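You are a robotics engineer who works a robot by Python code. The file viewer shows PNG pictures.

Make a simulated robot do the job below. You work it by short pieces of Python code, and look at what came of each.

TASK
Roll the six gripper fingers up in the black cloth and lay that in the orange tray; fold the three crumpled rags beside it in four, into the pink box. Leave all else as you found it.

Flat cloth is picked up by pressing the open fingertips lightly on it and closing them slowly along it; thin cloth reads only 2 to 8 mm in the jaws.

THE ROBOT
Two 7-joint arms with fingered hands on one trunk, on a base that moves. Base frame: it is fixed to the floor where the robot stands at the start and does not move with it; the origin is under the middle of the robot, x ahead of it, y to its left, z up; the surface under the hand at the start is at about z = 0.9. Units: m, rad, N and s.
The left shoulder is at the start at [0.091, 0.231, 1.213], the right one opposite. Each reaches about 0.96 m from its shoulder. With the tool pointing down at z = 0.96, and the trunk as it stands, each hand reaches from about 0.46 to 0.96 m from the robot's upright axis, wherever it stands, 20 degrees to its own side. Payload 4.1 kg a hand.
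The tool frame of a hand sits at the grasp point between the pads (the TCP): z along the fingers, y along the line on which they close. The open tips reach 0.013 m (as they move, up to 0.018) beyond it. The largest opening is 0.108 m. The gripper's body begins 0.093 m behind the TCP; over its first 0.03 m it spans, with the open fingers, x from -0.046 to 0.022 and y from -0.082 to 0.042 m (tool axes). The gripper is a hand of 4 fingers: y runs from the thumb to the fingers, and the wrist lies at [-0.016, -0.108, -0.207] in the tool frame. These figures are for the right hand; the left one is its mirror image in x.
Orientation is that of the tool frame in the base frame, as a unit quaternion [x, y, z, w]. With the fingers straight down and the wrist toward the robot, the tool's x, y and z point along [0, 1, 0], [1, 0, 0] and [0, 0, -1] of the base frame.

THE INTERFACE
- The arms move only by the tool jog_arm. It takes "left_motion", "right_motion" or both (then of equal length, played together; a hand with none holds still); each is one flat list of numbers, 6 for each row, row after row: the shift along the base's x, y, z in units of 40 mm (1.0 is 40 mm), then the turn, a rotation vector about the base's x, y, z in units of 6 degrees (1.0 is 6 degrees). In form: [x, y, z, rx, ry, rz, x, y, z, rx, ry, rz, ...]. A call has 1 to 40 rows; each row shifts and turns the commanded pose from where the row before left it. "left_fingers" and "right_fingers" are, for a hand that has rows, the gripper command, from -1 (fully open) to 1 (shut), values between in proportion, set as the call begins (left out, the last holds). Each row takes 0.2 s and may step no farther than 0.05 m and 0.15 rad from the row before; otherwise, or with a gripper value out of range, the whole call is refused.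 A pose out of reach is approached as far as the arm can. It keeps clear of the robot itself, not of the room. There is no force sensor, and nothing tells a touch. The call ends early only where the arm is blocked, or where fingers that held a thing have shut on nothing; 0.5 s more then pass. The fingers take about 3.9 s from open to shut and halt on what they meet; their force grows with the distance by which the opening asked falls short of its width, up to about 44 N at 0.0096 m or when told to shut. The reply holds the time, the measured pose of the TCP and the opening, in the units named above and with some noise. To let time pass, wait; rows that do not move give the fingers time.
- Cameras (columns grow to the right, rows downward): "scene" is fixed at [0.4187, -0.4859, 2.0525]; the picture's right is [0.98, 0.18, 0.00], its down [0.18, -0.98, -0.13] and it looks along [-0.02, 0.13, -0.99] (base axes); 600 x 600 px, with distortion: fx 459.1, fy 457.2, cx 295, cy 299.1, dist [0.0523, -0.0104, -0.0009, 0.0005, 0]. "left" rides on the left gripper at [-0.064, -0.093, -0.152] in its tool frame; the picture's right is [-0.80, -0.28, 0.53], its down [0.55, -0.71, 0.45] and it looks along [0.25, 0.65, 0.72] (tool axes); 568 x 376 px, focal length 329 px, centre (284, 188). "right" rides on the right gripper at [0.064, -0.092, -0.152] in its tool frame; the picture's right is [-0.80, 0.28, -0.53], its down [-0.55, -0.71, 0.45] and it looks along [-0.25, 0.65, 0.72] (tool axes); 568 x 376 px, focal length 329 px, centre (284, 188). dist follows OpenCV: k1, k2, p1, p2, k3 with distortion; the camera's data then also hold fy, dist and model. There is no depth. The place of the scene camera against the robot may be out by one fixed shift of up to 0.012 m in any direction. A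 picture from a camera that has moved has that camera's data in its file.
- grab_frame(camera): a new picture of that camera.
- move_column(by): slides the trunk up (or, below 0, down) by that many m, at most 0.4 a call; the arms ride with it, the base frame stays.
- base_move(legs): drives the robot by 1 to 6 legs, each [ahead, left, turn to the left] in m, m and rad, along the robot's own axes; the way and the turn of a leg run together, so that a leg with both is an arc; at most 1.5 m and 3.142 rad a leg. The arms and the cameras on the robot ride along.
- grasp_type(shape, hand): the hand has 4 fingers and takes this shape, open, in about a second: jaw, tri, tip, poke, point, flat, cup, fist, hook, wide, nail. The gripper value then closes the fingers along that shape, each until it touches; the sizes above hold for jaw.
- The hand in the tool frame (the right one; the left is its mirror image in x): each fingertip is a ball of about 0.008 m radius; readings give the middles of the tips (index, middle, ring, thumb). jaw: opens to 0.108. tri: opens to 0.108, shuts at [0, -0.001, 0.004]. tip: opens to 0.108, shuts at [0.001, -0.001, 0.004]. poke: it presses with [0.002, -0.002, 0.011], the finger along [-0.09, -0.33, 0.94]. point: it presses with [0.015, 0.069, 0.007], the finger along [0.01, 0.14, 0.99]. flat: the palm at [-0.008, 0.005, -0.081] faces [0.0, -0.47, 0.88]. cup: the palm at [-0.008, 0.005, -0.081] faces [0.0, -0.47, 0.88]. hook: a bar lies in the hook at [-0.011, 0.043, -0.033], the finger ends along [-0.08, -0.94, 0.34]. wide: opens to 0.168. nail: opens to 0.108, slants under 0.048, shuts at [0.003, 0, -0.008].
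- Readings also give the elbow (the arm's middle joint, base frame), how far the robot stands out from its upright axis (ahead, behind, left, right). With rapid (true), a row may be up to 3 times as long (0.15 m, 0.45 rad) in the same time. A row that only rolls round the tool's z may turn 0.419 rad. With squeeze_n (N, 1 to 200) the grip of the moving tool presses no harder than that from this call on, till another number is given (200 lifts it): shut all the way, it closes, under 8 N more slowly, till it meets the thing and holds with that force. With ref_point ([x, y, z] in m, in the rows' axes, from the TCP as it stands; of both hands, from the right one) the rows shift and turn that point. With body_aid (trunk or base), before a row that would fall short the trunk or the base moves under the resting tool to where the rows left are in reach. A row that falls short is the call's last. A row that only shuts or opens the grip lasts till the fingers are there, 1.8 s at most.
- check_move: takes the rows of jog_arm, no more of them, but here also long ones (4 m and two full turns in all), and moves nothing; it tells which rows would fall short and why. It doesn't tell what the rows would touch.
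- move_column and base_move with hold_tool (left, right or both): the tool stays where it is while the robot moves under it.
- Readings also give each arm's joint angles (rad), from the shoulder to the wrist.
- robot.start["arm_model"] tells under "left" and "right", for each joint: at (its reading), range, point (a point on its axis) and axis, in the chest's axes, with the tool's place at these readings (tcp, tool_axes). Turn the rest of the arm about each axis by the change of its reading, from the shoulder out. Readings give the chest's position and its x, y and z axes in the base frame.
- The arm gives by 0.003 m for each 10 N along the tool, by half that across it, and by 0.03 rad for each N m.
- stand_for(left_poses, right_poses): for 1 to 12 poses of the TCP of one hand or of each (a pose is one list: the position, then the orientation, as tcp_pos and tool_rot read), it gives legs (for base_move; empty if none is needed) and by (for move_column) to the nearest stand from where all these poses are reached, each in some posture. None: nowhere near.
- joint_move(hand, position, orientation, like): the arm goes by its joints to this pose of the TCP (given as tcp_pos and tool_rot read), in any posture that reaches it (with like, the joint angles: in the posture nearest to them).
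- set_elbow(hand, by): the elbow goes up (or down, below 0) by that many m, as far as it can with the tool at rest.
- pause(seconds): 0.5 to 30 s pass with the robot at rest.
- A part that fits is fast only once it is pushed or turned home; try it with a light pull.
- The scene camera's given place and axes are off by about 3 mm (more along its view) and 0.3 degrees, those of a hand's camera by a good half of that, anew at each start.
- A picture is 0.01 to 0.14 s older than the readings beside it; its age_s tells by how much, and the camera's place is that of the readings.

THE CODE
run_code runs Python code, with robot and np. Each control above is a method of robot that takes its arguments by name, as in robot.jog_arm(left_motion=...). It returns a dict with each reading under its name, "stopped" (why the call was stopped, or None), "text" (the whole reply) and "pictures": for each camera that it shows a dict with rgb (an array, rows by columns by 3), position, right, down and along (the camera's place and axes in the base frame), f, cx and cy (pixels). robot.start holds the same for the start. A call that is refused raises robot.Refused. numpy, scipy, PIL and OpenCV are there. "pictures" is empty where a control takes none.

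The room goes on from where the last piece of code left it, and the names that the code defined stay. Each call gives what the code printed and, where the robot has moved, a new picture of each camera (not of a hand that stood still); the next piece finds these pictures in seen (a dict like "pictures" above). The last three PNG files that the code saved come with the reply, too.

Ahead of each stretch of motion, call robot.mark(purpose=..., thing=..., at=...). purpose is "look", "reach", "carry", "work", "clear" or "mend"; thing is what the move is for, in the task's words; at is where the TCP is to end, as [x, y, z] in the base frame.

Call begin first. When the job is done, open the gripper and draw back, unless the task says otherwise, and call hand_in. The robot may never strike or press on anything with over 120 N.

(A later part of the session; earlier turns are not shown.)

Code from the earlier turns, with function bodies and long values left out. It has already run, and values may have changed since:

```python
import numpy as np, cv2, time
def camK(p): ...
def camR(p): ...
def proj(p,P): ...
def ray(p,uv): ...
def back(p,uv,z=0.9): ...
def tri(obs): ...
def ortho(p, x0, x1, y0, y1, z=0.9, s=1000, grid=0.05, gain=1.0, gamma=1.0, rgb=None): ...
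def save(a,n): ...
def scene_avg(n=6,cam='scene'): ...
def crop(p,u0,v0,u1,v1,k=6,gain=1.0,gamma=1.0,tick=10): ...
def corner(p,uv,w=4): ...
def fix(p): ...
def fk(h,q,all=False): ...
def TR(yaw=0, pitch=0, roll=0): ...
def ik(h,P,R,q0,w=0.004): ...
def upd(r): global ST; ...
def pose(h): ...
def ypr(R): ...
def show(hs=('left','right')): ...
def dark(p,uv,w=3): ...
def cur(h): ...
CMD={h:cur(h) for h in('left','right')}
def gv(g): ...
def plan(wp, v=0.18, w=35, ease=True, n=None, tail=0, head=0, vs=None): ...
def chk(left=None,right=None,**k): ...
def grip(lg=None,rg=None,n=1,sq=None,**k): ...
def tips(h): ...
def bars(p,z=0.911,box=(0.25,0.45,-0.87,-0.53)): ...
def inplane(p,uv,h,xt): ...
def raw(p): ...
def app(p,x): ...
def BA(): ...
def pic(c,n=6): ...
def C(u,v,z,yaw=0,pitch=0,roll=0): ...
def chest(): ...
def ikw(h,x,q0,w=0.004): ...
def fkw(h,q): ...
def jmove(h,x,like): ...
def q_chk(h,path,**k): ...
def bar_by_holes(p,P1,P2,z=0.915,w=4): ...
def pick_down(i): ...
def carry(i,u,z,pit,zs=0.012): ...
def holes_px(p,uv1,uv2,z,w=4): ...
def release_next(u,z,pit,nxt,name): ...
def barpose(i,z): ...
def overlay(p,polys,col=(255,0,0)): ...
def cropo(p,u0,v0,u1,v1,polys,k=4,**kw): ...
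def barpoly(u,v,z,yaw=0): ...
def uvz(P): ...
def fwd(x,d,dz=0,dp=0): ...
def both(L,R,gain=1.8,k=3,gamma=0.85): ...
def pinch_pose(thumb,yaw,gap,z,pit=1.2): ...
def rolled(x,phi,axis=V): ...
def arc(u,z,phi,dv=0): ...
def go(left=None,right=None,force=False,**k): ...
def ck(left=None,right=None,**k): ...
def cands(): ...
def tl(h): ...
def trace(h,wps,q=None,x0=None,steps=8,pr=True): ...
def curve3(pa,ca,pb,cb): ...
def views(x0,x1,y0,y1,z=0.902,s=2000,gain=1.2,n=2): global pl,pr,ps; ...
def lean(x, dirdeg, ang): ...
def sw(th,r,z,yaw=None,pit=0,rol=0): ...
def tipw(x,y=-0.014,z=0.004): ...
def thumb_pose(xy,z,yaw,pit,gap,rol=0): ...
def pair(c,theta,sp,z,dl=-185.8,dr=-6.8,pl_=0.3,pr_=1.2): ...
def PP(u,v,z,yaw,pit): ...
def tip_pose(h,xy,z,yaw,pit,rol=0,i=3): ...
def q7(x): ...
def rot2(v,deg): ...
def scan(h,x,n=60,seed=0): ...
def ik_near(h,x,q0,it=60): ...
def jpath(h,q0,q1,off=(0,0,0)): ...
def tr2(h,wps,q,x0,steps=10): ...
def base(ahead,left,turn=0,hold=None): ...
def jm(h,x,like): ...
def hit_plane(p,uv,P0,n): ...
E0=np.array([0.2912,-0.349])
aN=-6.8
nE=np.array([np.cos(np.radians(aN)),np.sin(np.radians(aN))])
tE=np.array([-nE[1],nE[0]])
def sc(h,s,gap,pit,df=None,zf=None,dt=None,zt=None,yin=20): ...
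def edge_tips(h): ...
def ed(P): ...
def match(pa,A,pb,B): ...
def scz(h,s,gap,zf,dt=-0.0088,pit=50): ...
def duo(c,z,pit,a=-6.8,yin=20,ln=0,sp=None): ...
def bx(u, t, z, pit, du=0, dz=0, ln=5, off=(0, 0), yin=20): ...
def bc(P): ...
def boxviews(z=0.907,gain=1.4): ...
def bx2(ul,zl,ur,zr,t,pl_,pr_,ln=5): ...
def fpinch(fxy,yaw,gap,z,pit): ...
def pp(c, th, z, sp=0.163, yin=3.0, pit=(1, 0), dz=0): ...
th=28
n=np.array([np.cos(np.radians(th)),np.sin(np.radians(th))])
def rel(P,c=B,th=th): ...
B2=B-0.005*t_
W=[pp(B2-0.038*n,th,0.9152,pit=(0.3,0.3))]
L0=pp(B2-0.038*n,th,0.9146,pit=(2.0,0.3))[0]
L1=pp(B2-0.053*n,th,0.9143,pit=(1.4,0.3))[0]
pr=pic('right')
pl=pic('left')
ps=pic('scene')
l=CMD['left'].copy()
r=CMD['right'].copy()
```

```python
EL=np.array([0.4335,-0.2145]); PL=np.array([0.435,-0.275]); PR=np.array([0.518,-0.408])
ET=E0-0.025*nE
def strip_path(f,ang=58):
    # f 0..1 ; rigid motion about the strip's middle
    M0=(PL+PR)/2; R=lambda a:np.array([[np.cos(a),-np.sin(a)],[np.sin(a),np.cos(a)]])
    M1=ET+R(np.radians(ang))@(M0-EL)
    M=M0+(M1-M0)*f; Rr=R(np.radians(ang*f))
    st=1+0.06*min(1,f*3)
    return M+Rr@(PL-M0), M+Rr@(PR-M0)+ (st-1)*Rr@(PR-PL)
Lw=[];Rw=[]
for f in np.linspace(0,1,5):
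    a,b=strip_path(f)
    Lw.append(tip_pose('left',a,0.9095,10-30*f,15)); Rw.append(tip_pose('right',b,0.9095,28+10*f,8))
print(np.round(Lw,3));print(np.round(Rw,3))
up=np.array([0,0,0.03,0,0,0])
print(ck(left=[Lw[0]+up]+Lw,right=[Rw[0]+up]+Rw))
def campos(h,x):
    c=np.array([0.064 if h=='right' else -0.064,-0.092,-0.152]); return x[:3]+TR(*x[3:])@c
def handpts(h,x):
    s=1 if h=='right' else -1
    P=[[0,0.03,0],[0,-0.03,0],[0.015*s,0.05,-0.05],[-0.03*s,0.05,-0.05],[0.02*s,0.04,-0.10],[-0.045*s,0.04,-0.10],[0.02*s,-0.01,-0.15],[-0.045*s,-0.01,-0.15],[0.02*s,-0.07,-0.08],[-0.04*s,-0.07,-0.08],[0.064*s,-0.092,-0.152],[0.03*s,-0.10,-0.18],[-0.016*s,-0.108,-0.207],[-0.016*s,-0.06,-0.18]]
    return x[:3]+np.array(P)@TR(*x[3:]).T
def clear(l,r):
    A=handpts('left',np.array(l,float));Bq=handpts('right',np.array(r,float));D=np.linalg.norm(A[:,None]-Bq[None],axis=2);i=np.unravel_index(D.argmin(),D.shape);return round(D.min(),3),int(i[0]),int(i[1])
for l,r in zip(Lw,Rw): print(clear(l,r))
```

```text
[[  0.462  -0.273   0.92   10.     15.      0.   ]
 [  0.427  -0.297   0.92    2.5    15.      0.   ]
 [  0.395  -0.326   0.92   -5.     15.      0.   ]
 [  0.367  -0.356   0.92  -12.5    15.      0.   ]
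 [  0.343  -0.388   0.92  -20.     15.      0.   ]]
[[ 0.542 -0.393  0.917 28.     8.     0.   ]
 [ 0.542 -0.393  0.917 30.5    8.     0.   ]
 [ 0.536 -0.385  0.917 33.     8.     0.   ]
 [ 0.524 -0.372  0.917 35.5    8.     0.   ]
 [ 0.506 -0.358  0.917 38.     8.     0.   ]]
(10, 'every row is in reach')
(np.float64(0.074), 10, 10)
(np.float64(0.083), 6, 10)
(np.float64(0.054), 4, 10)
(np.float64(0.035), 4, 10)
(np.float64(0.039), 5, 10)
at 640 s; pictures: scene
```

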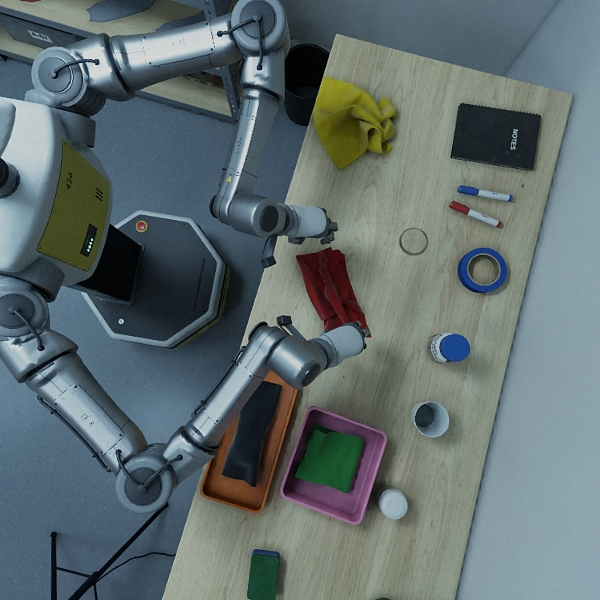

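```python
def tipl(h,xy,z,yaw,pit,ln=0,i=3,tip=None):
    x=np.array([0,0,0,yaw,pit,0.])
    if ln: x=lean(x,yaw+(90 if h=='left' else -90),ln)
    x=np.array(x,float); off=TR(*x[3:])@np.array(tl(h)[i] if tip is None else tip)
    x[:3]=np.array([xy[0],xy[1],z])-off; return x
Lw=[];Rw=[]
for f in np.linspace(0,1,5):
    a,b=strip_path(f)
    Lw.append(tipl('left',a,0.9093,5-30*f,22,8)); Rw.append(tipl('right',b,0.9093,30+10*f,10,12))
print(np.round(Lw,3));print(np.round(Rw,3))
print(ck(left=[Lw[0]+up]+Lw,right=[Rw[0]+up]+Rw))
for l,r in zip(Lw,Rw): print(clear(l,r))
```

```text
[[  0.46   -0.273   0.923   8.218  21.775  -8.619]
 [  0.425  -0.298   0.923   0.718  21.775  -8.619]
 [  0.393  -0.326   0.923  -6.782  21.775  -8.619]
 [  0.365  -0.356   0.923 -14.282  21.775  -8.619]
 [  0.341  -0.388   0.923 -21.782  21.775  -8.619]]
[[ 0.542 -0.394  0.918 27.9    9.779 12.18 ]
 [ 0.542 -0.394  0.918 30.4    9.779 12.18 ]
 [ 0.536 -0.386  0.918 32.9    9.779 12.18 ]
 [ 0.524 -0.373  0.918 35.4    9.779 12.18 ]
 [ 0.506 -0.359  0.918 37.9    9.779 12.18 ]]
(14, 'every row is in reach')
(np.float64(0.13), 2, 2)
(np.float64(0.129), 4, 10)
(np.float64(0.102), 4, 10)
(np.float64(0.079), 4, 10)
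(np.float64(0.064), 4, 10)
at 640 s; pictures: scene
```

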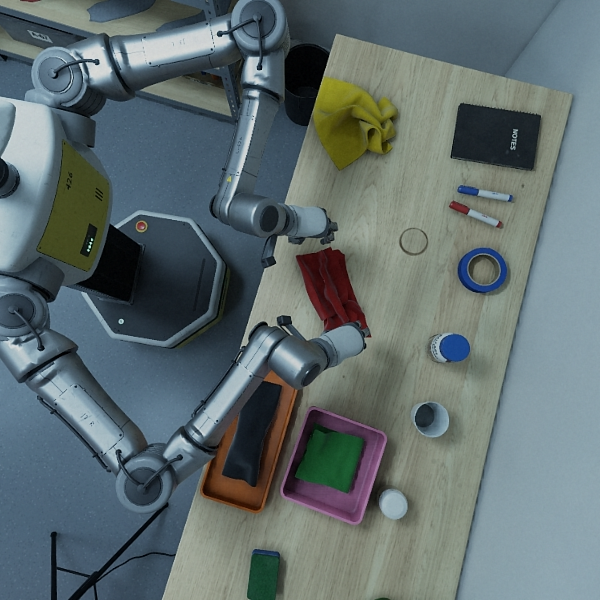

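```python
robot.mark(purpose="reach",thing="red rag, to turn it for the second fold",at=np.round(Lw[0][:3],3).tolist())
go(left=[Lw[0]+up,Lw[0]],right=[Rw[0]+up,Rw[0]],vs=[0.12,0.05])
print(tips('left')[3],tips('right')[3])
robot.mark(purpose="work",thing="slide the red rag's end to the table's edge",at=np.round(Lw[-1][:3],3).tolist())
go(left=Lw[1:3],right=Rw[1:3],v=0.06)
print(tips('left')[3],tips('right')[3])
views(0.22,0.62,-0.52,-0.16,gain=1.4,s=2200)
```

```text
left [0.4591, -0.2744, 0.9246, 8.0432, 21.6023, -8.736] err [-1.2 -1.3  1.8 -0.2 -0.2 -0.1] gap 0.0378 t 642.4
  right [0.5424, -0.3946, 0.9198, 28.0053, 9.8876, 12.6514] err [ 0.3 -0.5  2.3  0.1  0.1  0.5] gap 0.0378 t 642.4
[ 0.4348 -0.276   0.912 ] [ 0.5183 -0.4085  0.9115]
  left [0.3925, -0.3265, 0.9245, -7.1304, 21.2941, -8.2468] err [-0.5 -0.6  1.7 -0.3 -0.5  0.4] gap 0.0394 t 644.7
  right [0.5369, -0.3868, 0.9193, 32.7992, 9.7296, 12.5155] err [ 0.7 -1.   1.8 -0.1 -0.   0.3] gap 0.04 t 644.7
[ 0.3683 -0.3214  0.9112] [ 0.5141 -0.4027  0.9111]
at 645 s; pictures: scene, right, left, a.png, b.png, c.png
```

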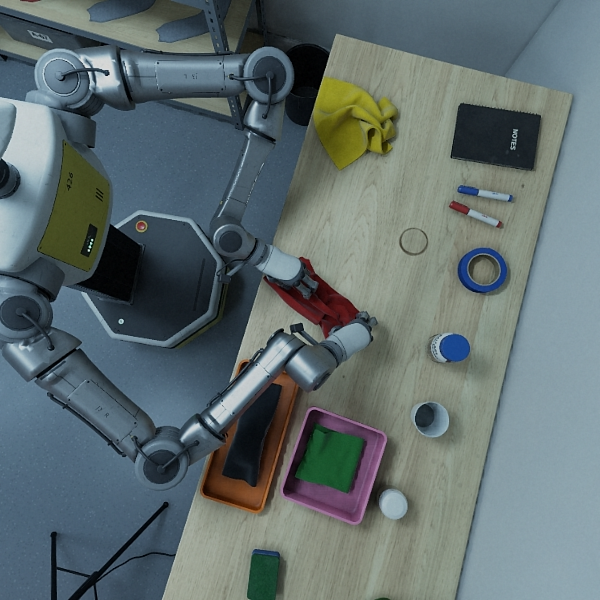

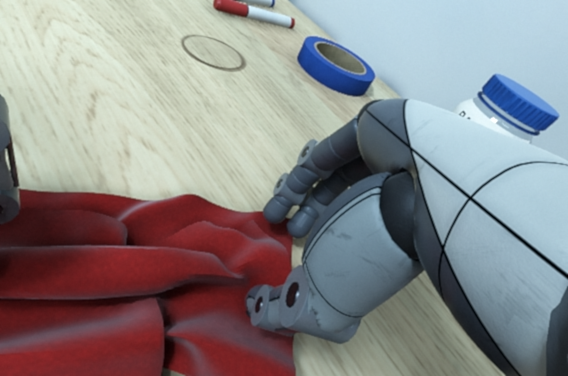

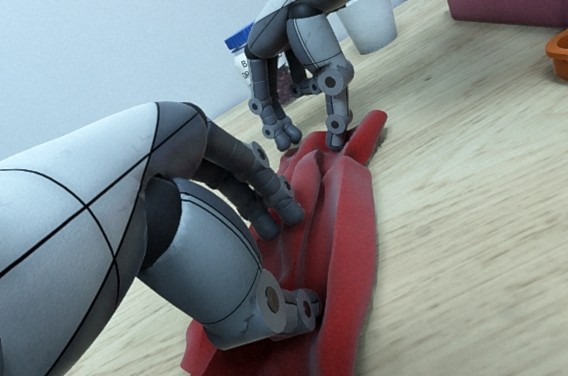

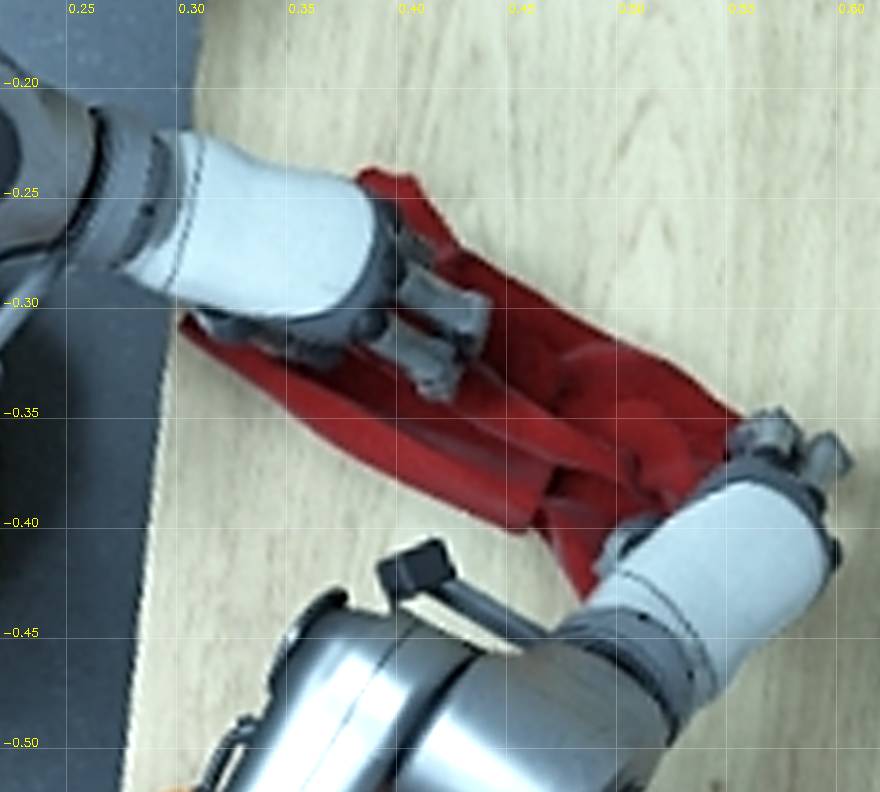

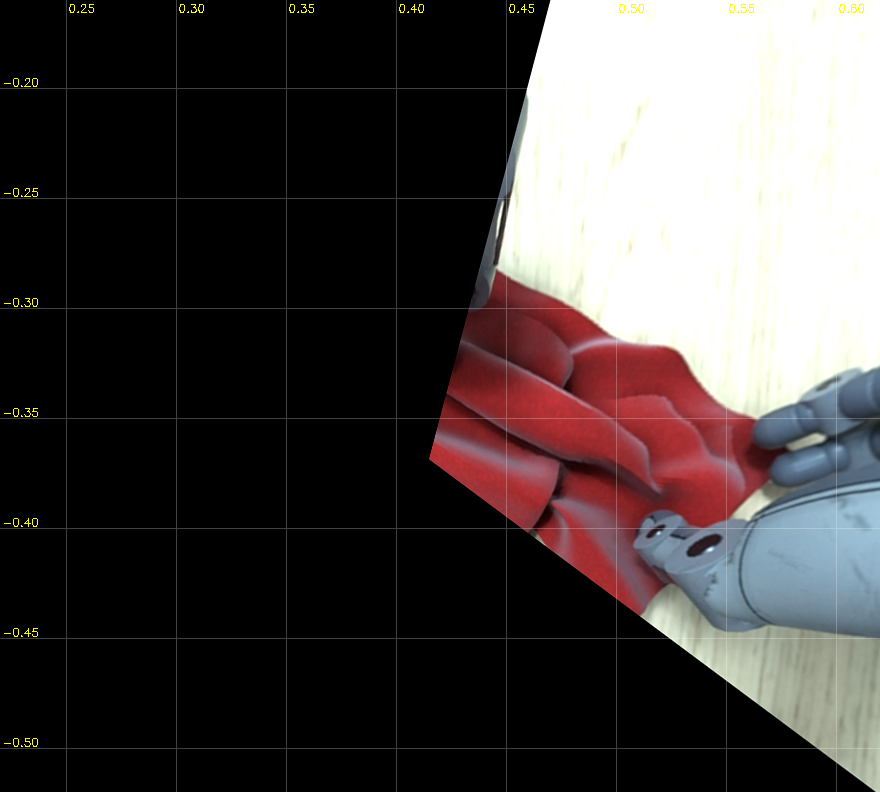

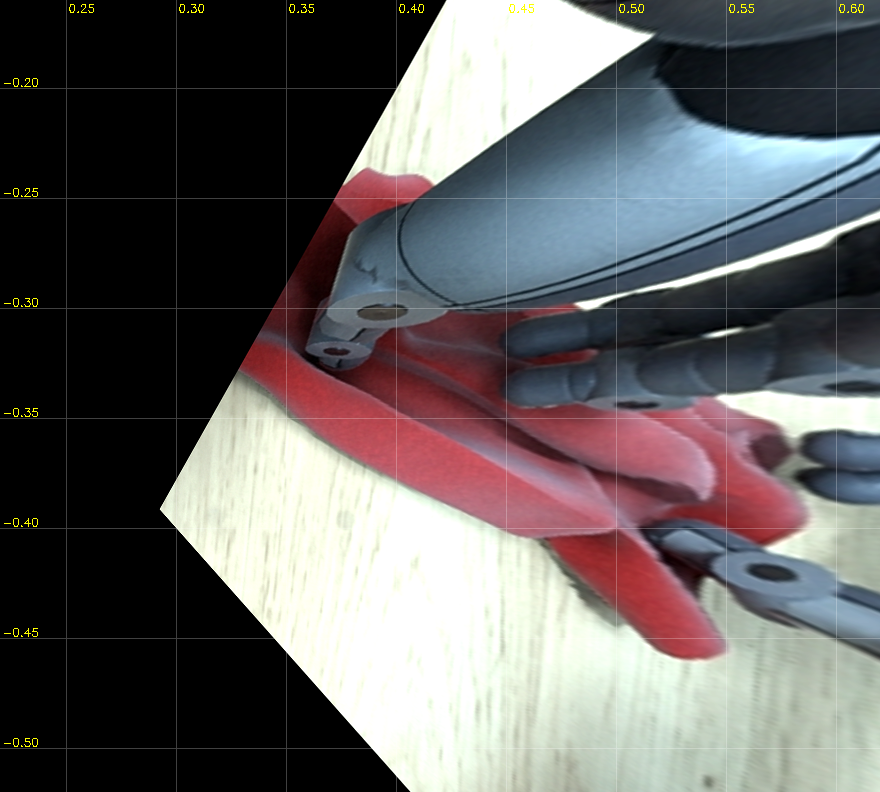

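```python
a0=tips('left')[3][:2];b0=tips('right')[3][:2]
# present end middle and target
ELn=np.array([0.347,-0.269]); R2=lambda a:np.array([[np.cos(np.radians(a)),-np.sin(np.radians(a))],[np.sin(np.radians(a)),np.cos(np.radians(a))]])
a1=E0-0.024*nE+R2(40)@(a0-ELn); b1=a1+R2(34)@(b0-a0)*1.02
print(a1,b1,(a1-E0)@nE)
Lw=[];Rw=[]
for f in (0.33,0.66,1):
    a=a0+(a1-a0)*f; b=a+R2(34*f)@(b0-a0)*(1+0.02*f)
    Lw.append(tipl('left',a,0.9093,-10+18*f,22,8)); Rw.append(tipl('right',b,0.9093,35+7*f,10,14))
print(np.round(Lw,3));print(np.round(Rw,3))
print(ck(left=Lw,right=Rw))
for l,r in zip(Lw,Rw): print(clear(l,r))
```

```text
[ 0.3174 -0.3726] [ 0.487  -0.3582] 0.028787082097101103
[[ 0.376 -0.341  0.923 -0.842 21.775 -8.619]
 [ 0.359 -0.355  0.923  5.098 21.775 -8.619]
 [ 0.342 -0.37   0.923 11.218 21.775 -8.619]]
[[ 0.534 -0.373  0.918 34.867  9.7   14.207]
 [ 0.524 -0.357  0.918 37.177  9.7   14.207]
 [ 0.508 -0.34   0.918 39.557  9.7   14.207]]
(4, 'every row is in reach')
(np.float64(0.094), 4, 10)
(np.float64(0.081), 4, 10)
(np.float64(0.07), 4, 10)
at 645 s; pictures: scene
```

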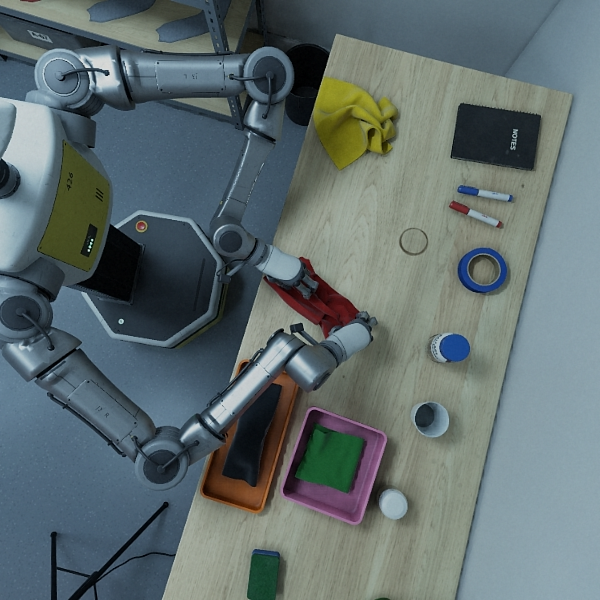

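```python
go(left=Lw,right=Rw,v=0.05,w=20)
print(tips('left')[3],tips('right')[3])
views(0.20,0.60,-0.52,-0.20,gain=1.4,s=2200)
```

```text
left [0.3406, -0.3707, 0.9252, 11.1189, 21.7545, -8.6959] err [-1.2 -0.9  2.4 -0.1 -0.  -0.1] gap 0.0389 t 646.8
  right [0.5085, -0.3407, 0.9195, 39.3737, 9.5817, 14.5953] err [ 0.6 -0.9  2.  -0.2 -0.1  0.4] gap 0.0394 t 646.8
[ 0.3161 -0.3735  0.9117] [ 0.4875 -0.359   0.9113]
at 647 s; pictures: scene, right, left, a.png, b.png, c.png
```

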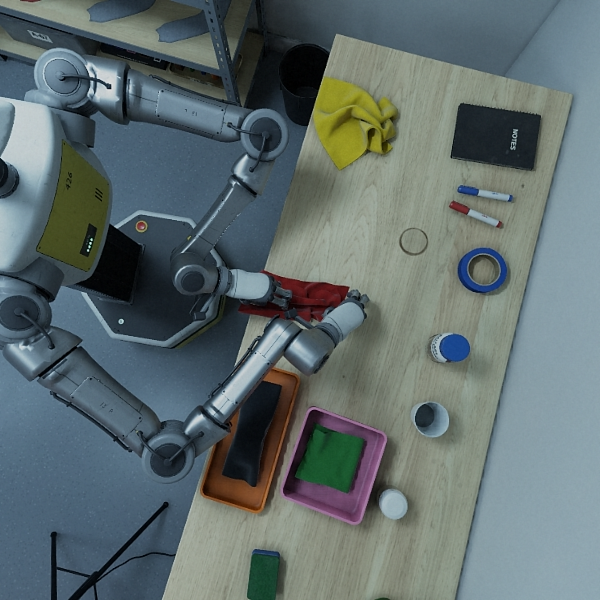

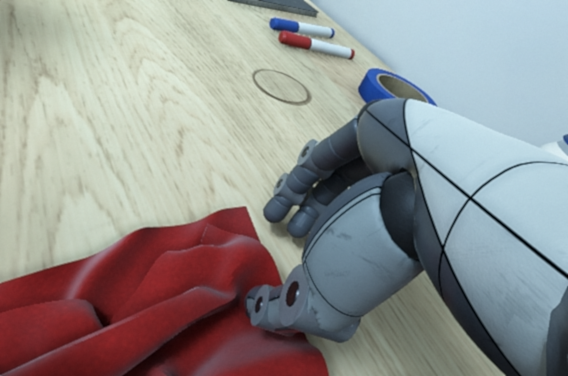

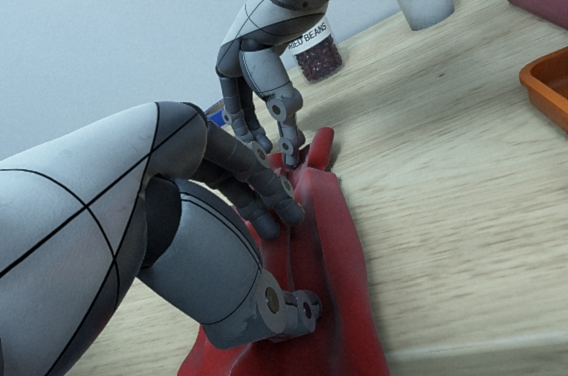

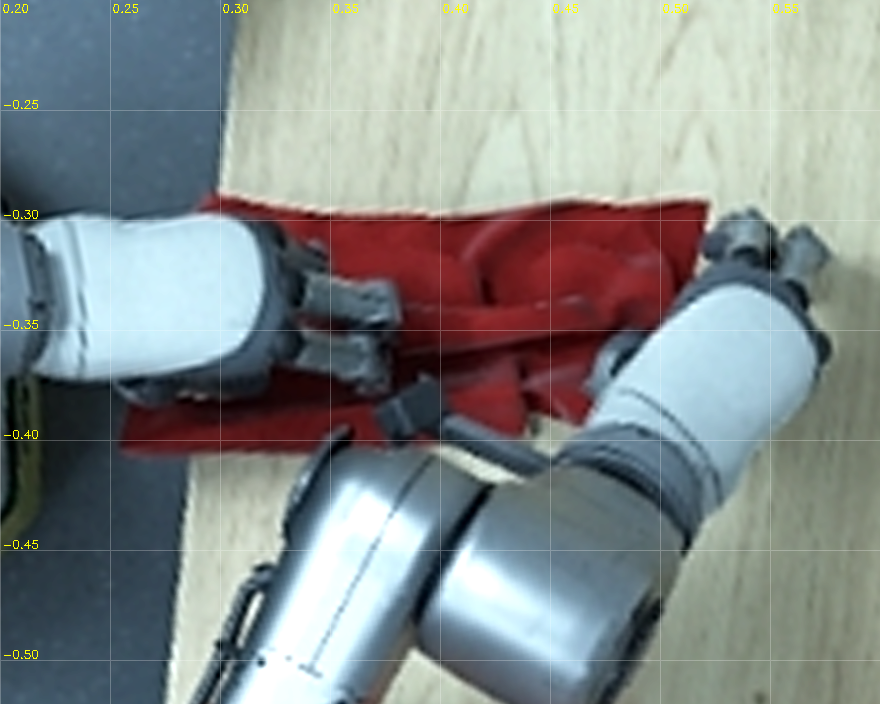

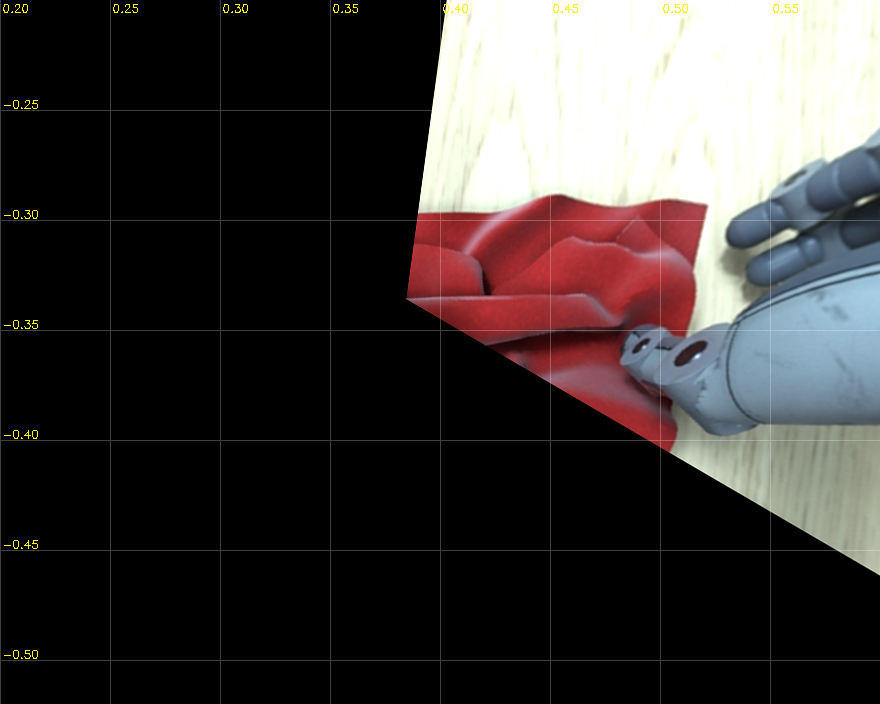

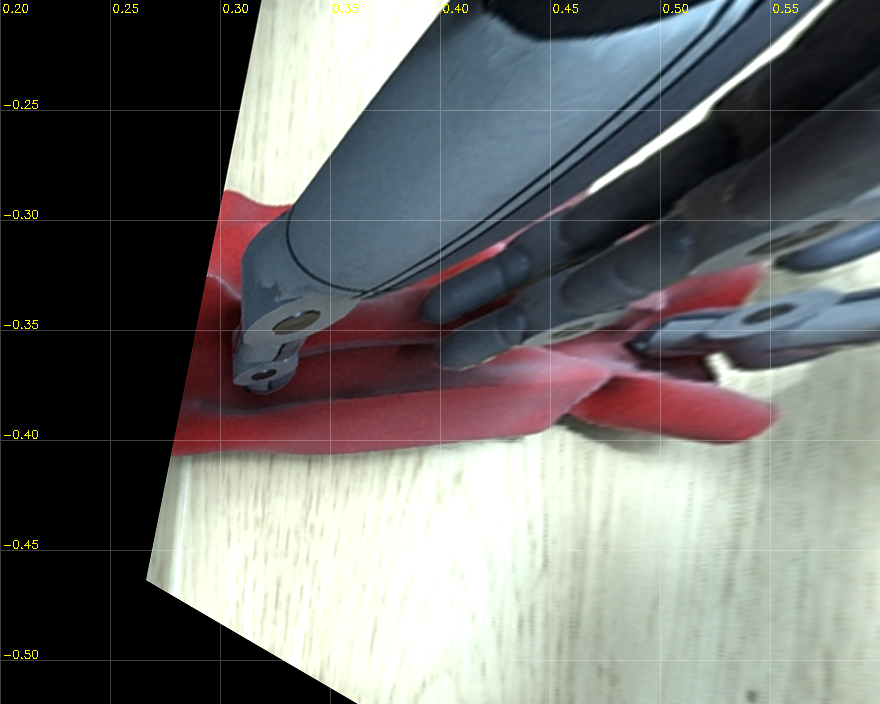

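```python
SP=0.085
def sh(x,d): x=np.array(x,float).copy(); x[:2]-=np.array(d); return x
for d in [(-0.14,-0.17),(-0.14,-0.10),(-0.14,-0.03),(-0.10,-0.10),(-0.07,-0.10)]:
    l0=CMD['left']+[0,0,0.06,0,0,0]; r0=CMD['right']+[0,0,0.06,0,0,0]
    Lq=[sc('left',0.045,0.055,50,df=0.012,zf=0.95),sc('left',0.045,0.055,50,df=0.012,zf=0.91),duo((0.33,-0.35),1.05,30,ln=5)[0],duo((0.38,-0.35),1.2,15,ln=5)[0]]
    Rq=[sc('right',-0.04,0.055,50,df=0.012,zf=0.95),sc('right',-0.04,0.055,50,df=0.012,zf=0.91),duo((0.33,-0.35),1.05,30,ln=5)[1],duo((0.38,-0.35),1.2,15,ln=5)[1]]
    print(d,ck(left=[l0]+[sh(x,d) for x in Lq],right=[r0]+[sh(x,d) for x in Rq]))
print(np.round(Lq,3),np.round(Rq,3))
```

```text
(-0.14, -0.17) (27, 'every row is in reach')
(-0.14, -0.1) (27, 'every row is in reach')
(-0.14, -0.03) (27, 'every row is in reach')
(-0.1, -0.1) (27, 'every row is in reach')
(-0.07, -0.1) (27, 'every row is in reach')
[[  0.283  -0.31    0.925 -26.8    50.      0.   ]
 [  0.283  -0.31    0.885 -26.8    50.      0.   ]
 [  0.335  -0.308   1.05  -23.973  31.595  -5.518]
 [  0.385  -0.308   1.2   -25.462  16.656  -4.904]] [[ 0.275 -0.38   0.925 13.2   50.     0.   ]
 [ 0.275 -0.38   0.885 13.2   50.     0.   ]
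 [ 0.325 -0.392  1.05  10.373 31.595  5.518]
 [ 0.375 -0.392  1.2   11.862 16.656  4.904]]
at 647 s; pictures: scene
```

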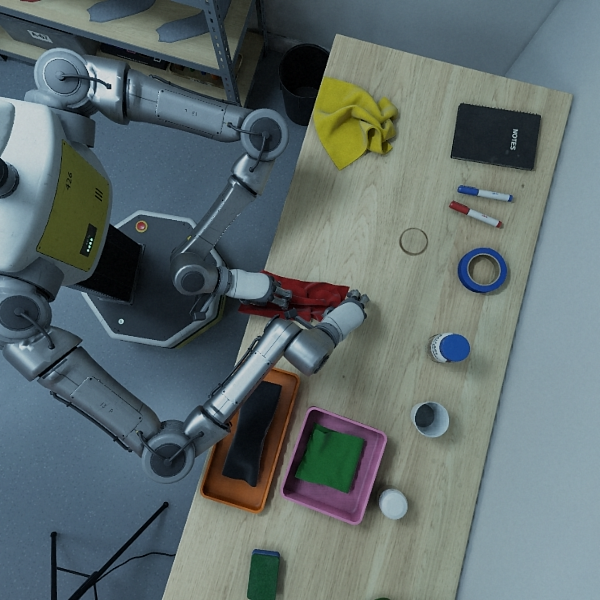

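```python
robot.mark(purpose="reach",thing="red rag's overhanging end",at=[0.27,-0.27,0.99])
l=CMD['left'].copy();r=CMD['right'].copy()
Lq=[l+[0,0,0.035,0,0,0],[0.375,-0.20,0.99,-22,30,-5]];Rq=[r+[0,0,0.035,0,0,0],[0.38,-0.36,0.99,13,30,5]]
for f in (0.25,0.5,0.75,1): print(clear(Lq[0]+(np.array(Lq[1])-Lq[0])*f,Rq[0]+(np.array(Rq[1])-Rq[0])*f))
go(left=Lq,right=Rq,v=0.14)
d=rot2(np.array([-0.12,-0.08]),-np.degrees(0.016)); base(d[0],d[1])
views(0.20,0.56,-0.46,-0.24,gain=1.5,s=3000,n=4)
```

```text
(np.float64(0.059), 4, 10)
(np.float64(0.086), 0, 1)
(np.float64(0.095), 2, 2)
(np.float64(0.129), 2, 2)
  left [0.375, -0.2001, 0.9905, -22.0547, 29.6482, -5.1172] err [ 0.  -0.1  0.5 -0.1 -0.4 -0.1] gap 0.0402 t 649.4
  right [0.3812, -0.36, 0.9912, 12.8809, 30.349, 5.6204] err [ 1.2  0.   1.2 -0.1  0.3  0.6] gap 0.0389 t 649.4
left [0.2547, -0.2783, 0.9903] [-21.7  29.7  -5.1] gap 0.0402 q [1.361, 1.115, -1.799, 2.347, -0.18, -0.995, 1.962] elb [0.036, 0.144, 1.217]
right [0.261, -0.4381, 0.9908] [13.2 30.2  5.5] gap 0.0389 q [0.677, 0.799, -0.986, 2.395, -0.044, -1.356, 1.281] elb [0.004, -0.825, 0.991]
t 651.4 stopped None base [-0.3194, -0.3609, 0.018] chest [-0.3169, -0.3633, 1.1875]
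at 651 s; pictures: scene, right, left, a.png, b.png, c.png
```

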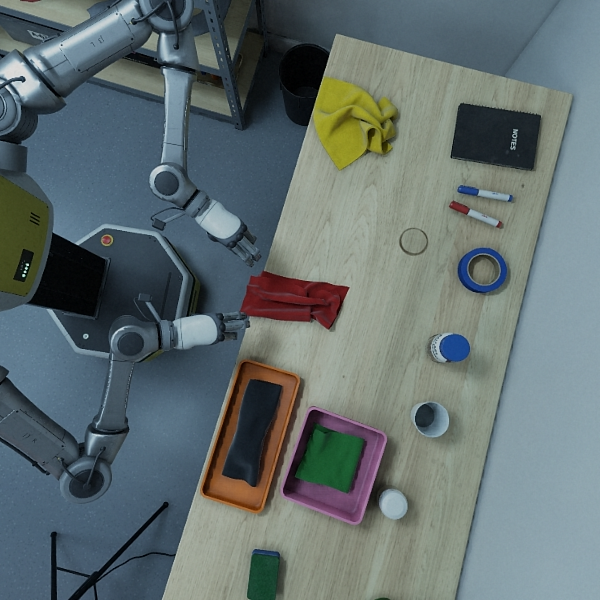

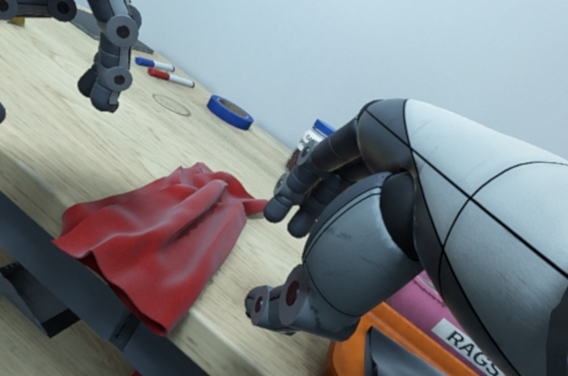

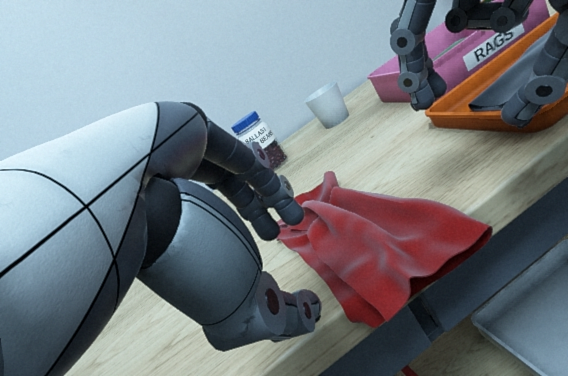

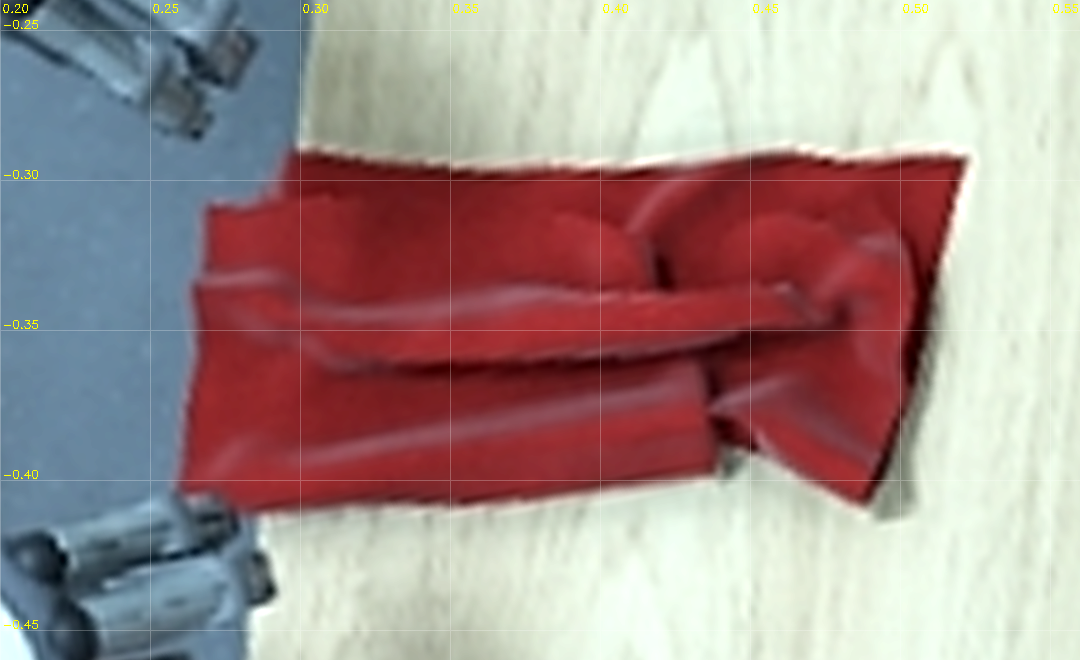

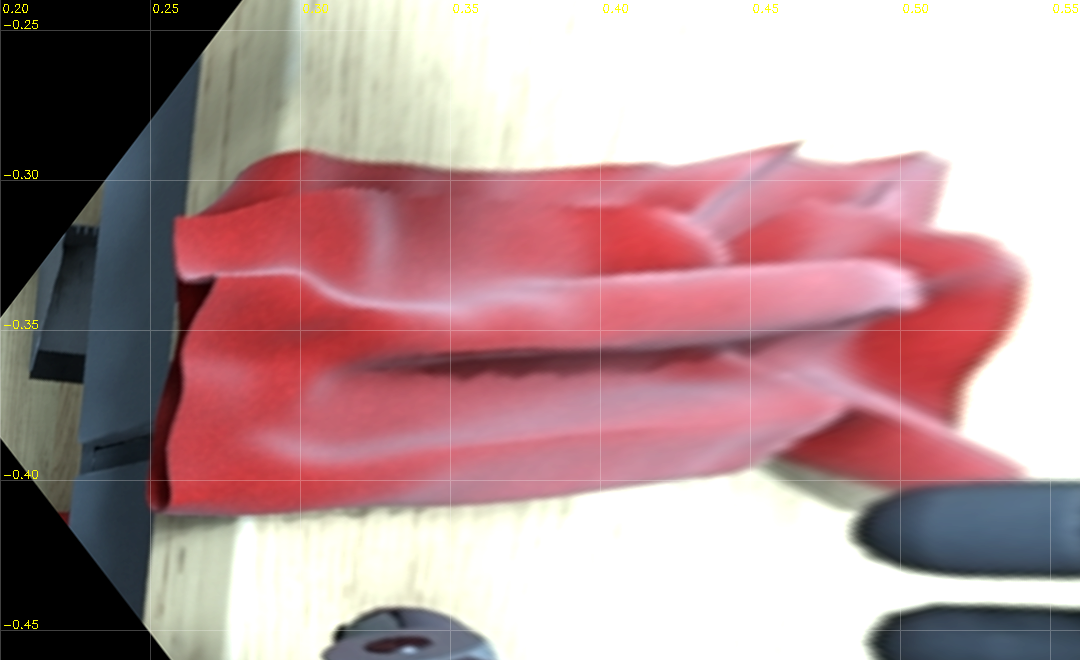

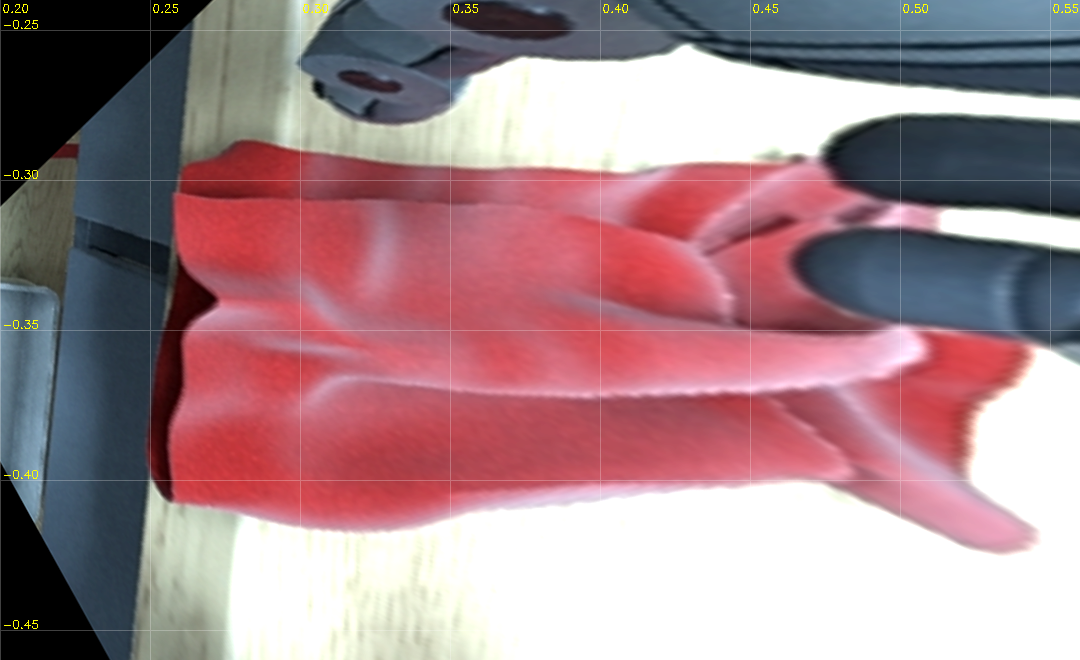

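```python
save(crop(pr,30,150,280,350,4,gain=1.8,tick=10),'a.png')
save(crop(pl,280,160,510,345,4,gain=1.8,tick=10),'b.png')
def er(P): P=np.array(P).ravel(); return np.round([(P[:2]-E0)@nE,(P[:2]-E0)@tE,P[2]],4)
```

```text
at 651 s; pictures: a.png, b.png
```

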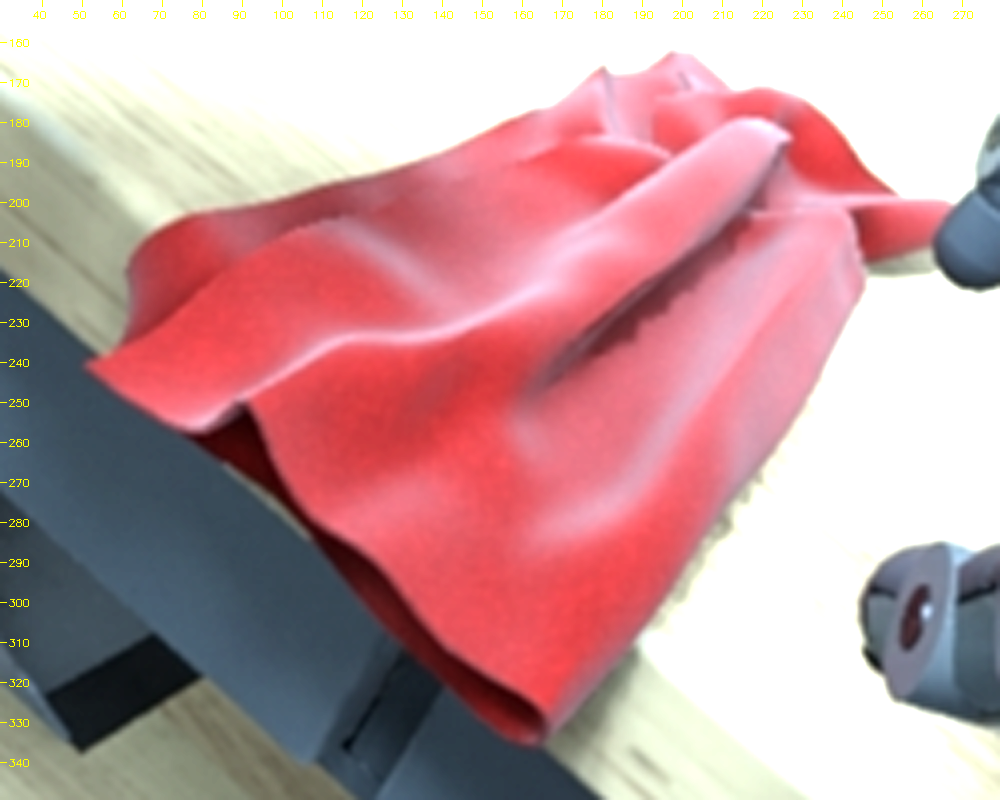

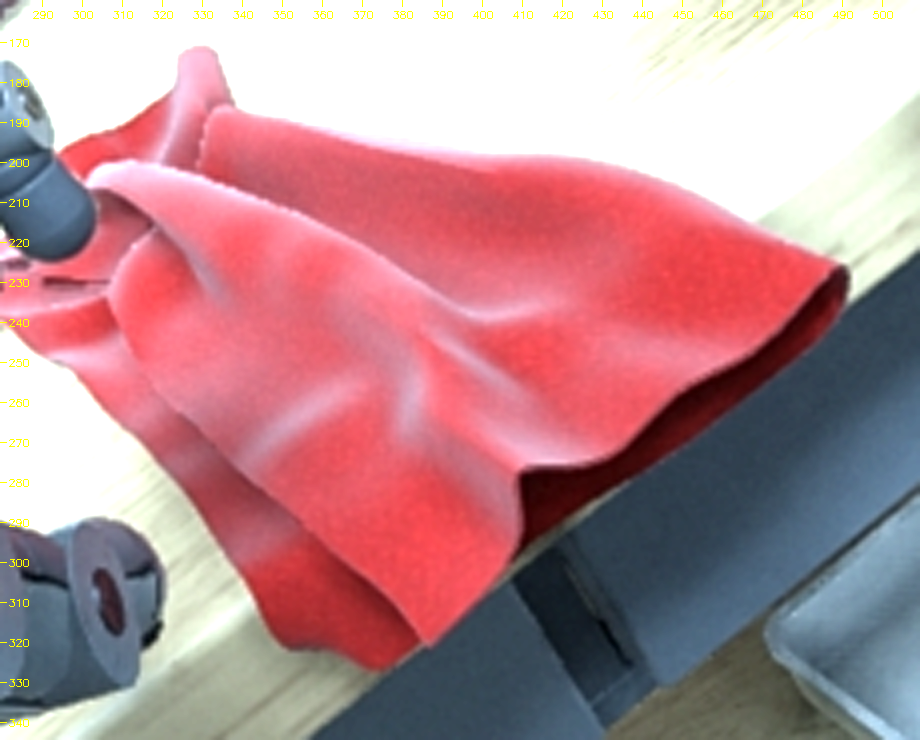

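```python
for name,obs in [('topC',[(pr,(51,240)),(pl,(387,321))]),('ridge',[(pr,(91,250)),(pl,(410,277))]),('fold',[(pr,(166,330)),(pl,(490,227))]),('lowC',[(ps,tuple(proj(ps,np.array([0.295,-0.289,0.902])).ravel()[:2])),(pl,(350,321))]),('ridgeEnd',[(pr,(226,183)),(pl,(302,206))]),('foldfar',[(pr,(241,203)),(pl,(333,186))])]:
    r=tri(obs);print(name,np.round(r[0],4),np.round(r[1],1),er(r[0]))
for uv in [(350,321),(373,327),(385,321)]:
    print(uv,er(hit_plane(pl,uv,np.r_[E0-0.004*nE,0.9],np.r_[nE,0])))
```

```text
topC [ 0.2666 -0.3063  0.8933] [0.5 0.5] [-0.0295  0.0395  0.8933]
ridge [ 0.2636 -0.337   0.9105] [0.3 0.2] [-0.0288  0.0087  0.9105]
fold [ 0.259  -0.4086  0.8985] [0.6 0.5] [-0.0249 -0.063   0.8985]
lowC [ 0.2936 -0.2874  0.8901] [0.2 0.7] [-0.0049  0.0615  0.8901]
ridgeEnd [ 0.4803 -0.3454  0.9115] [0.8 0.9] [0.1873 0.0259 0.9115]
foldfar [ 0.4358 -0.3818  0.9235] [1.  0.9] [ 0.1475 -0.0154  0.9235]
(350, 321) [-0.004   0.061   0.8892]
(373, 327) [-0.004   0.0489  0.8705]
(385, 321) [-0.004   0.0382  0.8679]
at 651 s; pictures: none, as the robot has not moved
```

```python
ef=lambda d,s:E0+nE*d+tE*s
g=0.016
thL=[0.0,-(g/2+0.008),0.0035]; thR=thL
Lp=lambda d,s,z:tipl('left',ef(d,s),z,aN-15,35,12,tip=thL)
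Rp=lambda d,s,z:tipl('right',ef(d,s),z,aN+15,35,12,tip=thR)
print(clear(Lp(0.018,0.029,0.91),Rp(0.02,-0.04,0.91)))
robot.mark(purpose="work",thing="match the red rag's corners",at=np.round(Lp(0.018,0.05,0.9105)[:3],3).tolist())
go(left=[Lp(0.016,0.031,0.94),Lp(0.018,0.029,0.925)],right=[Rp(0.018,-0.042,0.94),Rp(0.02,-0.04,0.925)],lg=g,rg=g,v=0.08)
print(tl('left'),tl('right'))
thL=tl('left')[3];thR=tl('right')[3]
go(left=[Lp(0.018,0.029,0.9112)],right=[Rp(0.02,-0.04,0.909)],v=0.04)
print(edge_tips('left'),edge_tips('right'))
pr=pic('right');pl=pic('left')
save(crop(pr,60,130,380,376,3,gain=1.6,tick=20),'a.png')
save(crop(pl,200,130,520,376,3,gain=1.6,tick=20),'b.png')
```

```text
(np.float64(0.06), 10, 10)
  left [0.3237, -0.3252, 0.9371, -14.0185, 33.9712, -14.3846] err [-0.  -1.1  0.3 -0.5 -0.2  0.2] gap 0.0154 t 654.1
  right [0.3183, -0.3932, 0.9378, 0.1917, 34.2801, 14.822] err [ 0.6 -1.2  1.   0.3  0.2  0.3] gap 0.0165 t 654.1
[[-0.0086, 0.0161, 0.0049], [0.0089, 0.0151, 0.0037], [0.0264, -0.0078, -0.0589], [-0.0007, -0.0163, 0.0035]] [[0.009, 0.0146, 0.0044], [-0.0103, 0.015, 0.0046], [-0.027, -0.0074, -0.0598], [-0.0004, -0.0159, 0.0025]]
  left [0.3235, -0.3243, 0.9239, -14.0185, 33.9712, -14.3846] err [-0.7 -0.7  0.9 -0.5 -0.2  0.2] gap 0.0154 t 655.4
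  right [0.3189, -0.393, 0.9214, 0.1917, 34.2801, 14.822] err [ 0.8 -1.7  1.4  0.3  0.2  0.3] gap 0.0167 t 655.4
[[0.0426, 0.017, 0.9307], [0.0458, 0.034, 0.9275], [0.0173, 0.0283, 0.9121]] [[0.0446, -0.0291, 0.928], [0.05, -0.0471, 0.924], [0.0226, -0.0417, 0.9104]]
at 655 s; pictures: scene, right, left, a.png, b.png
```

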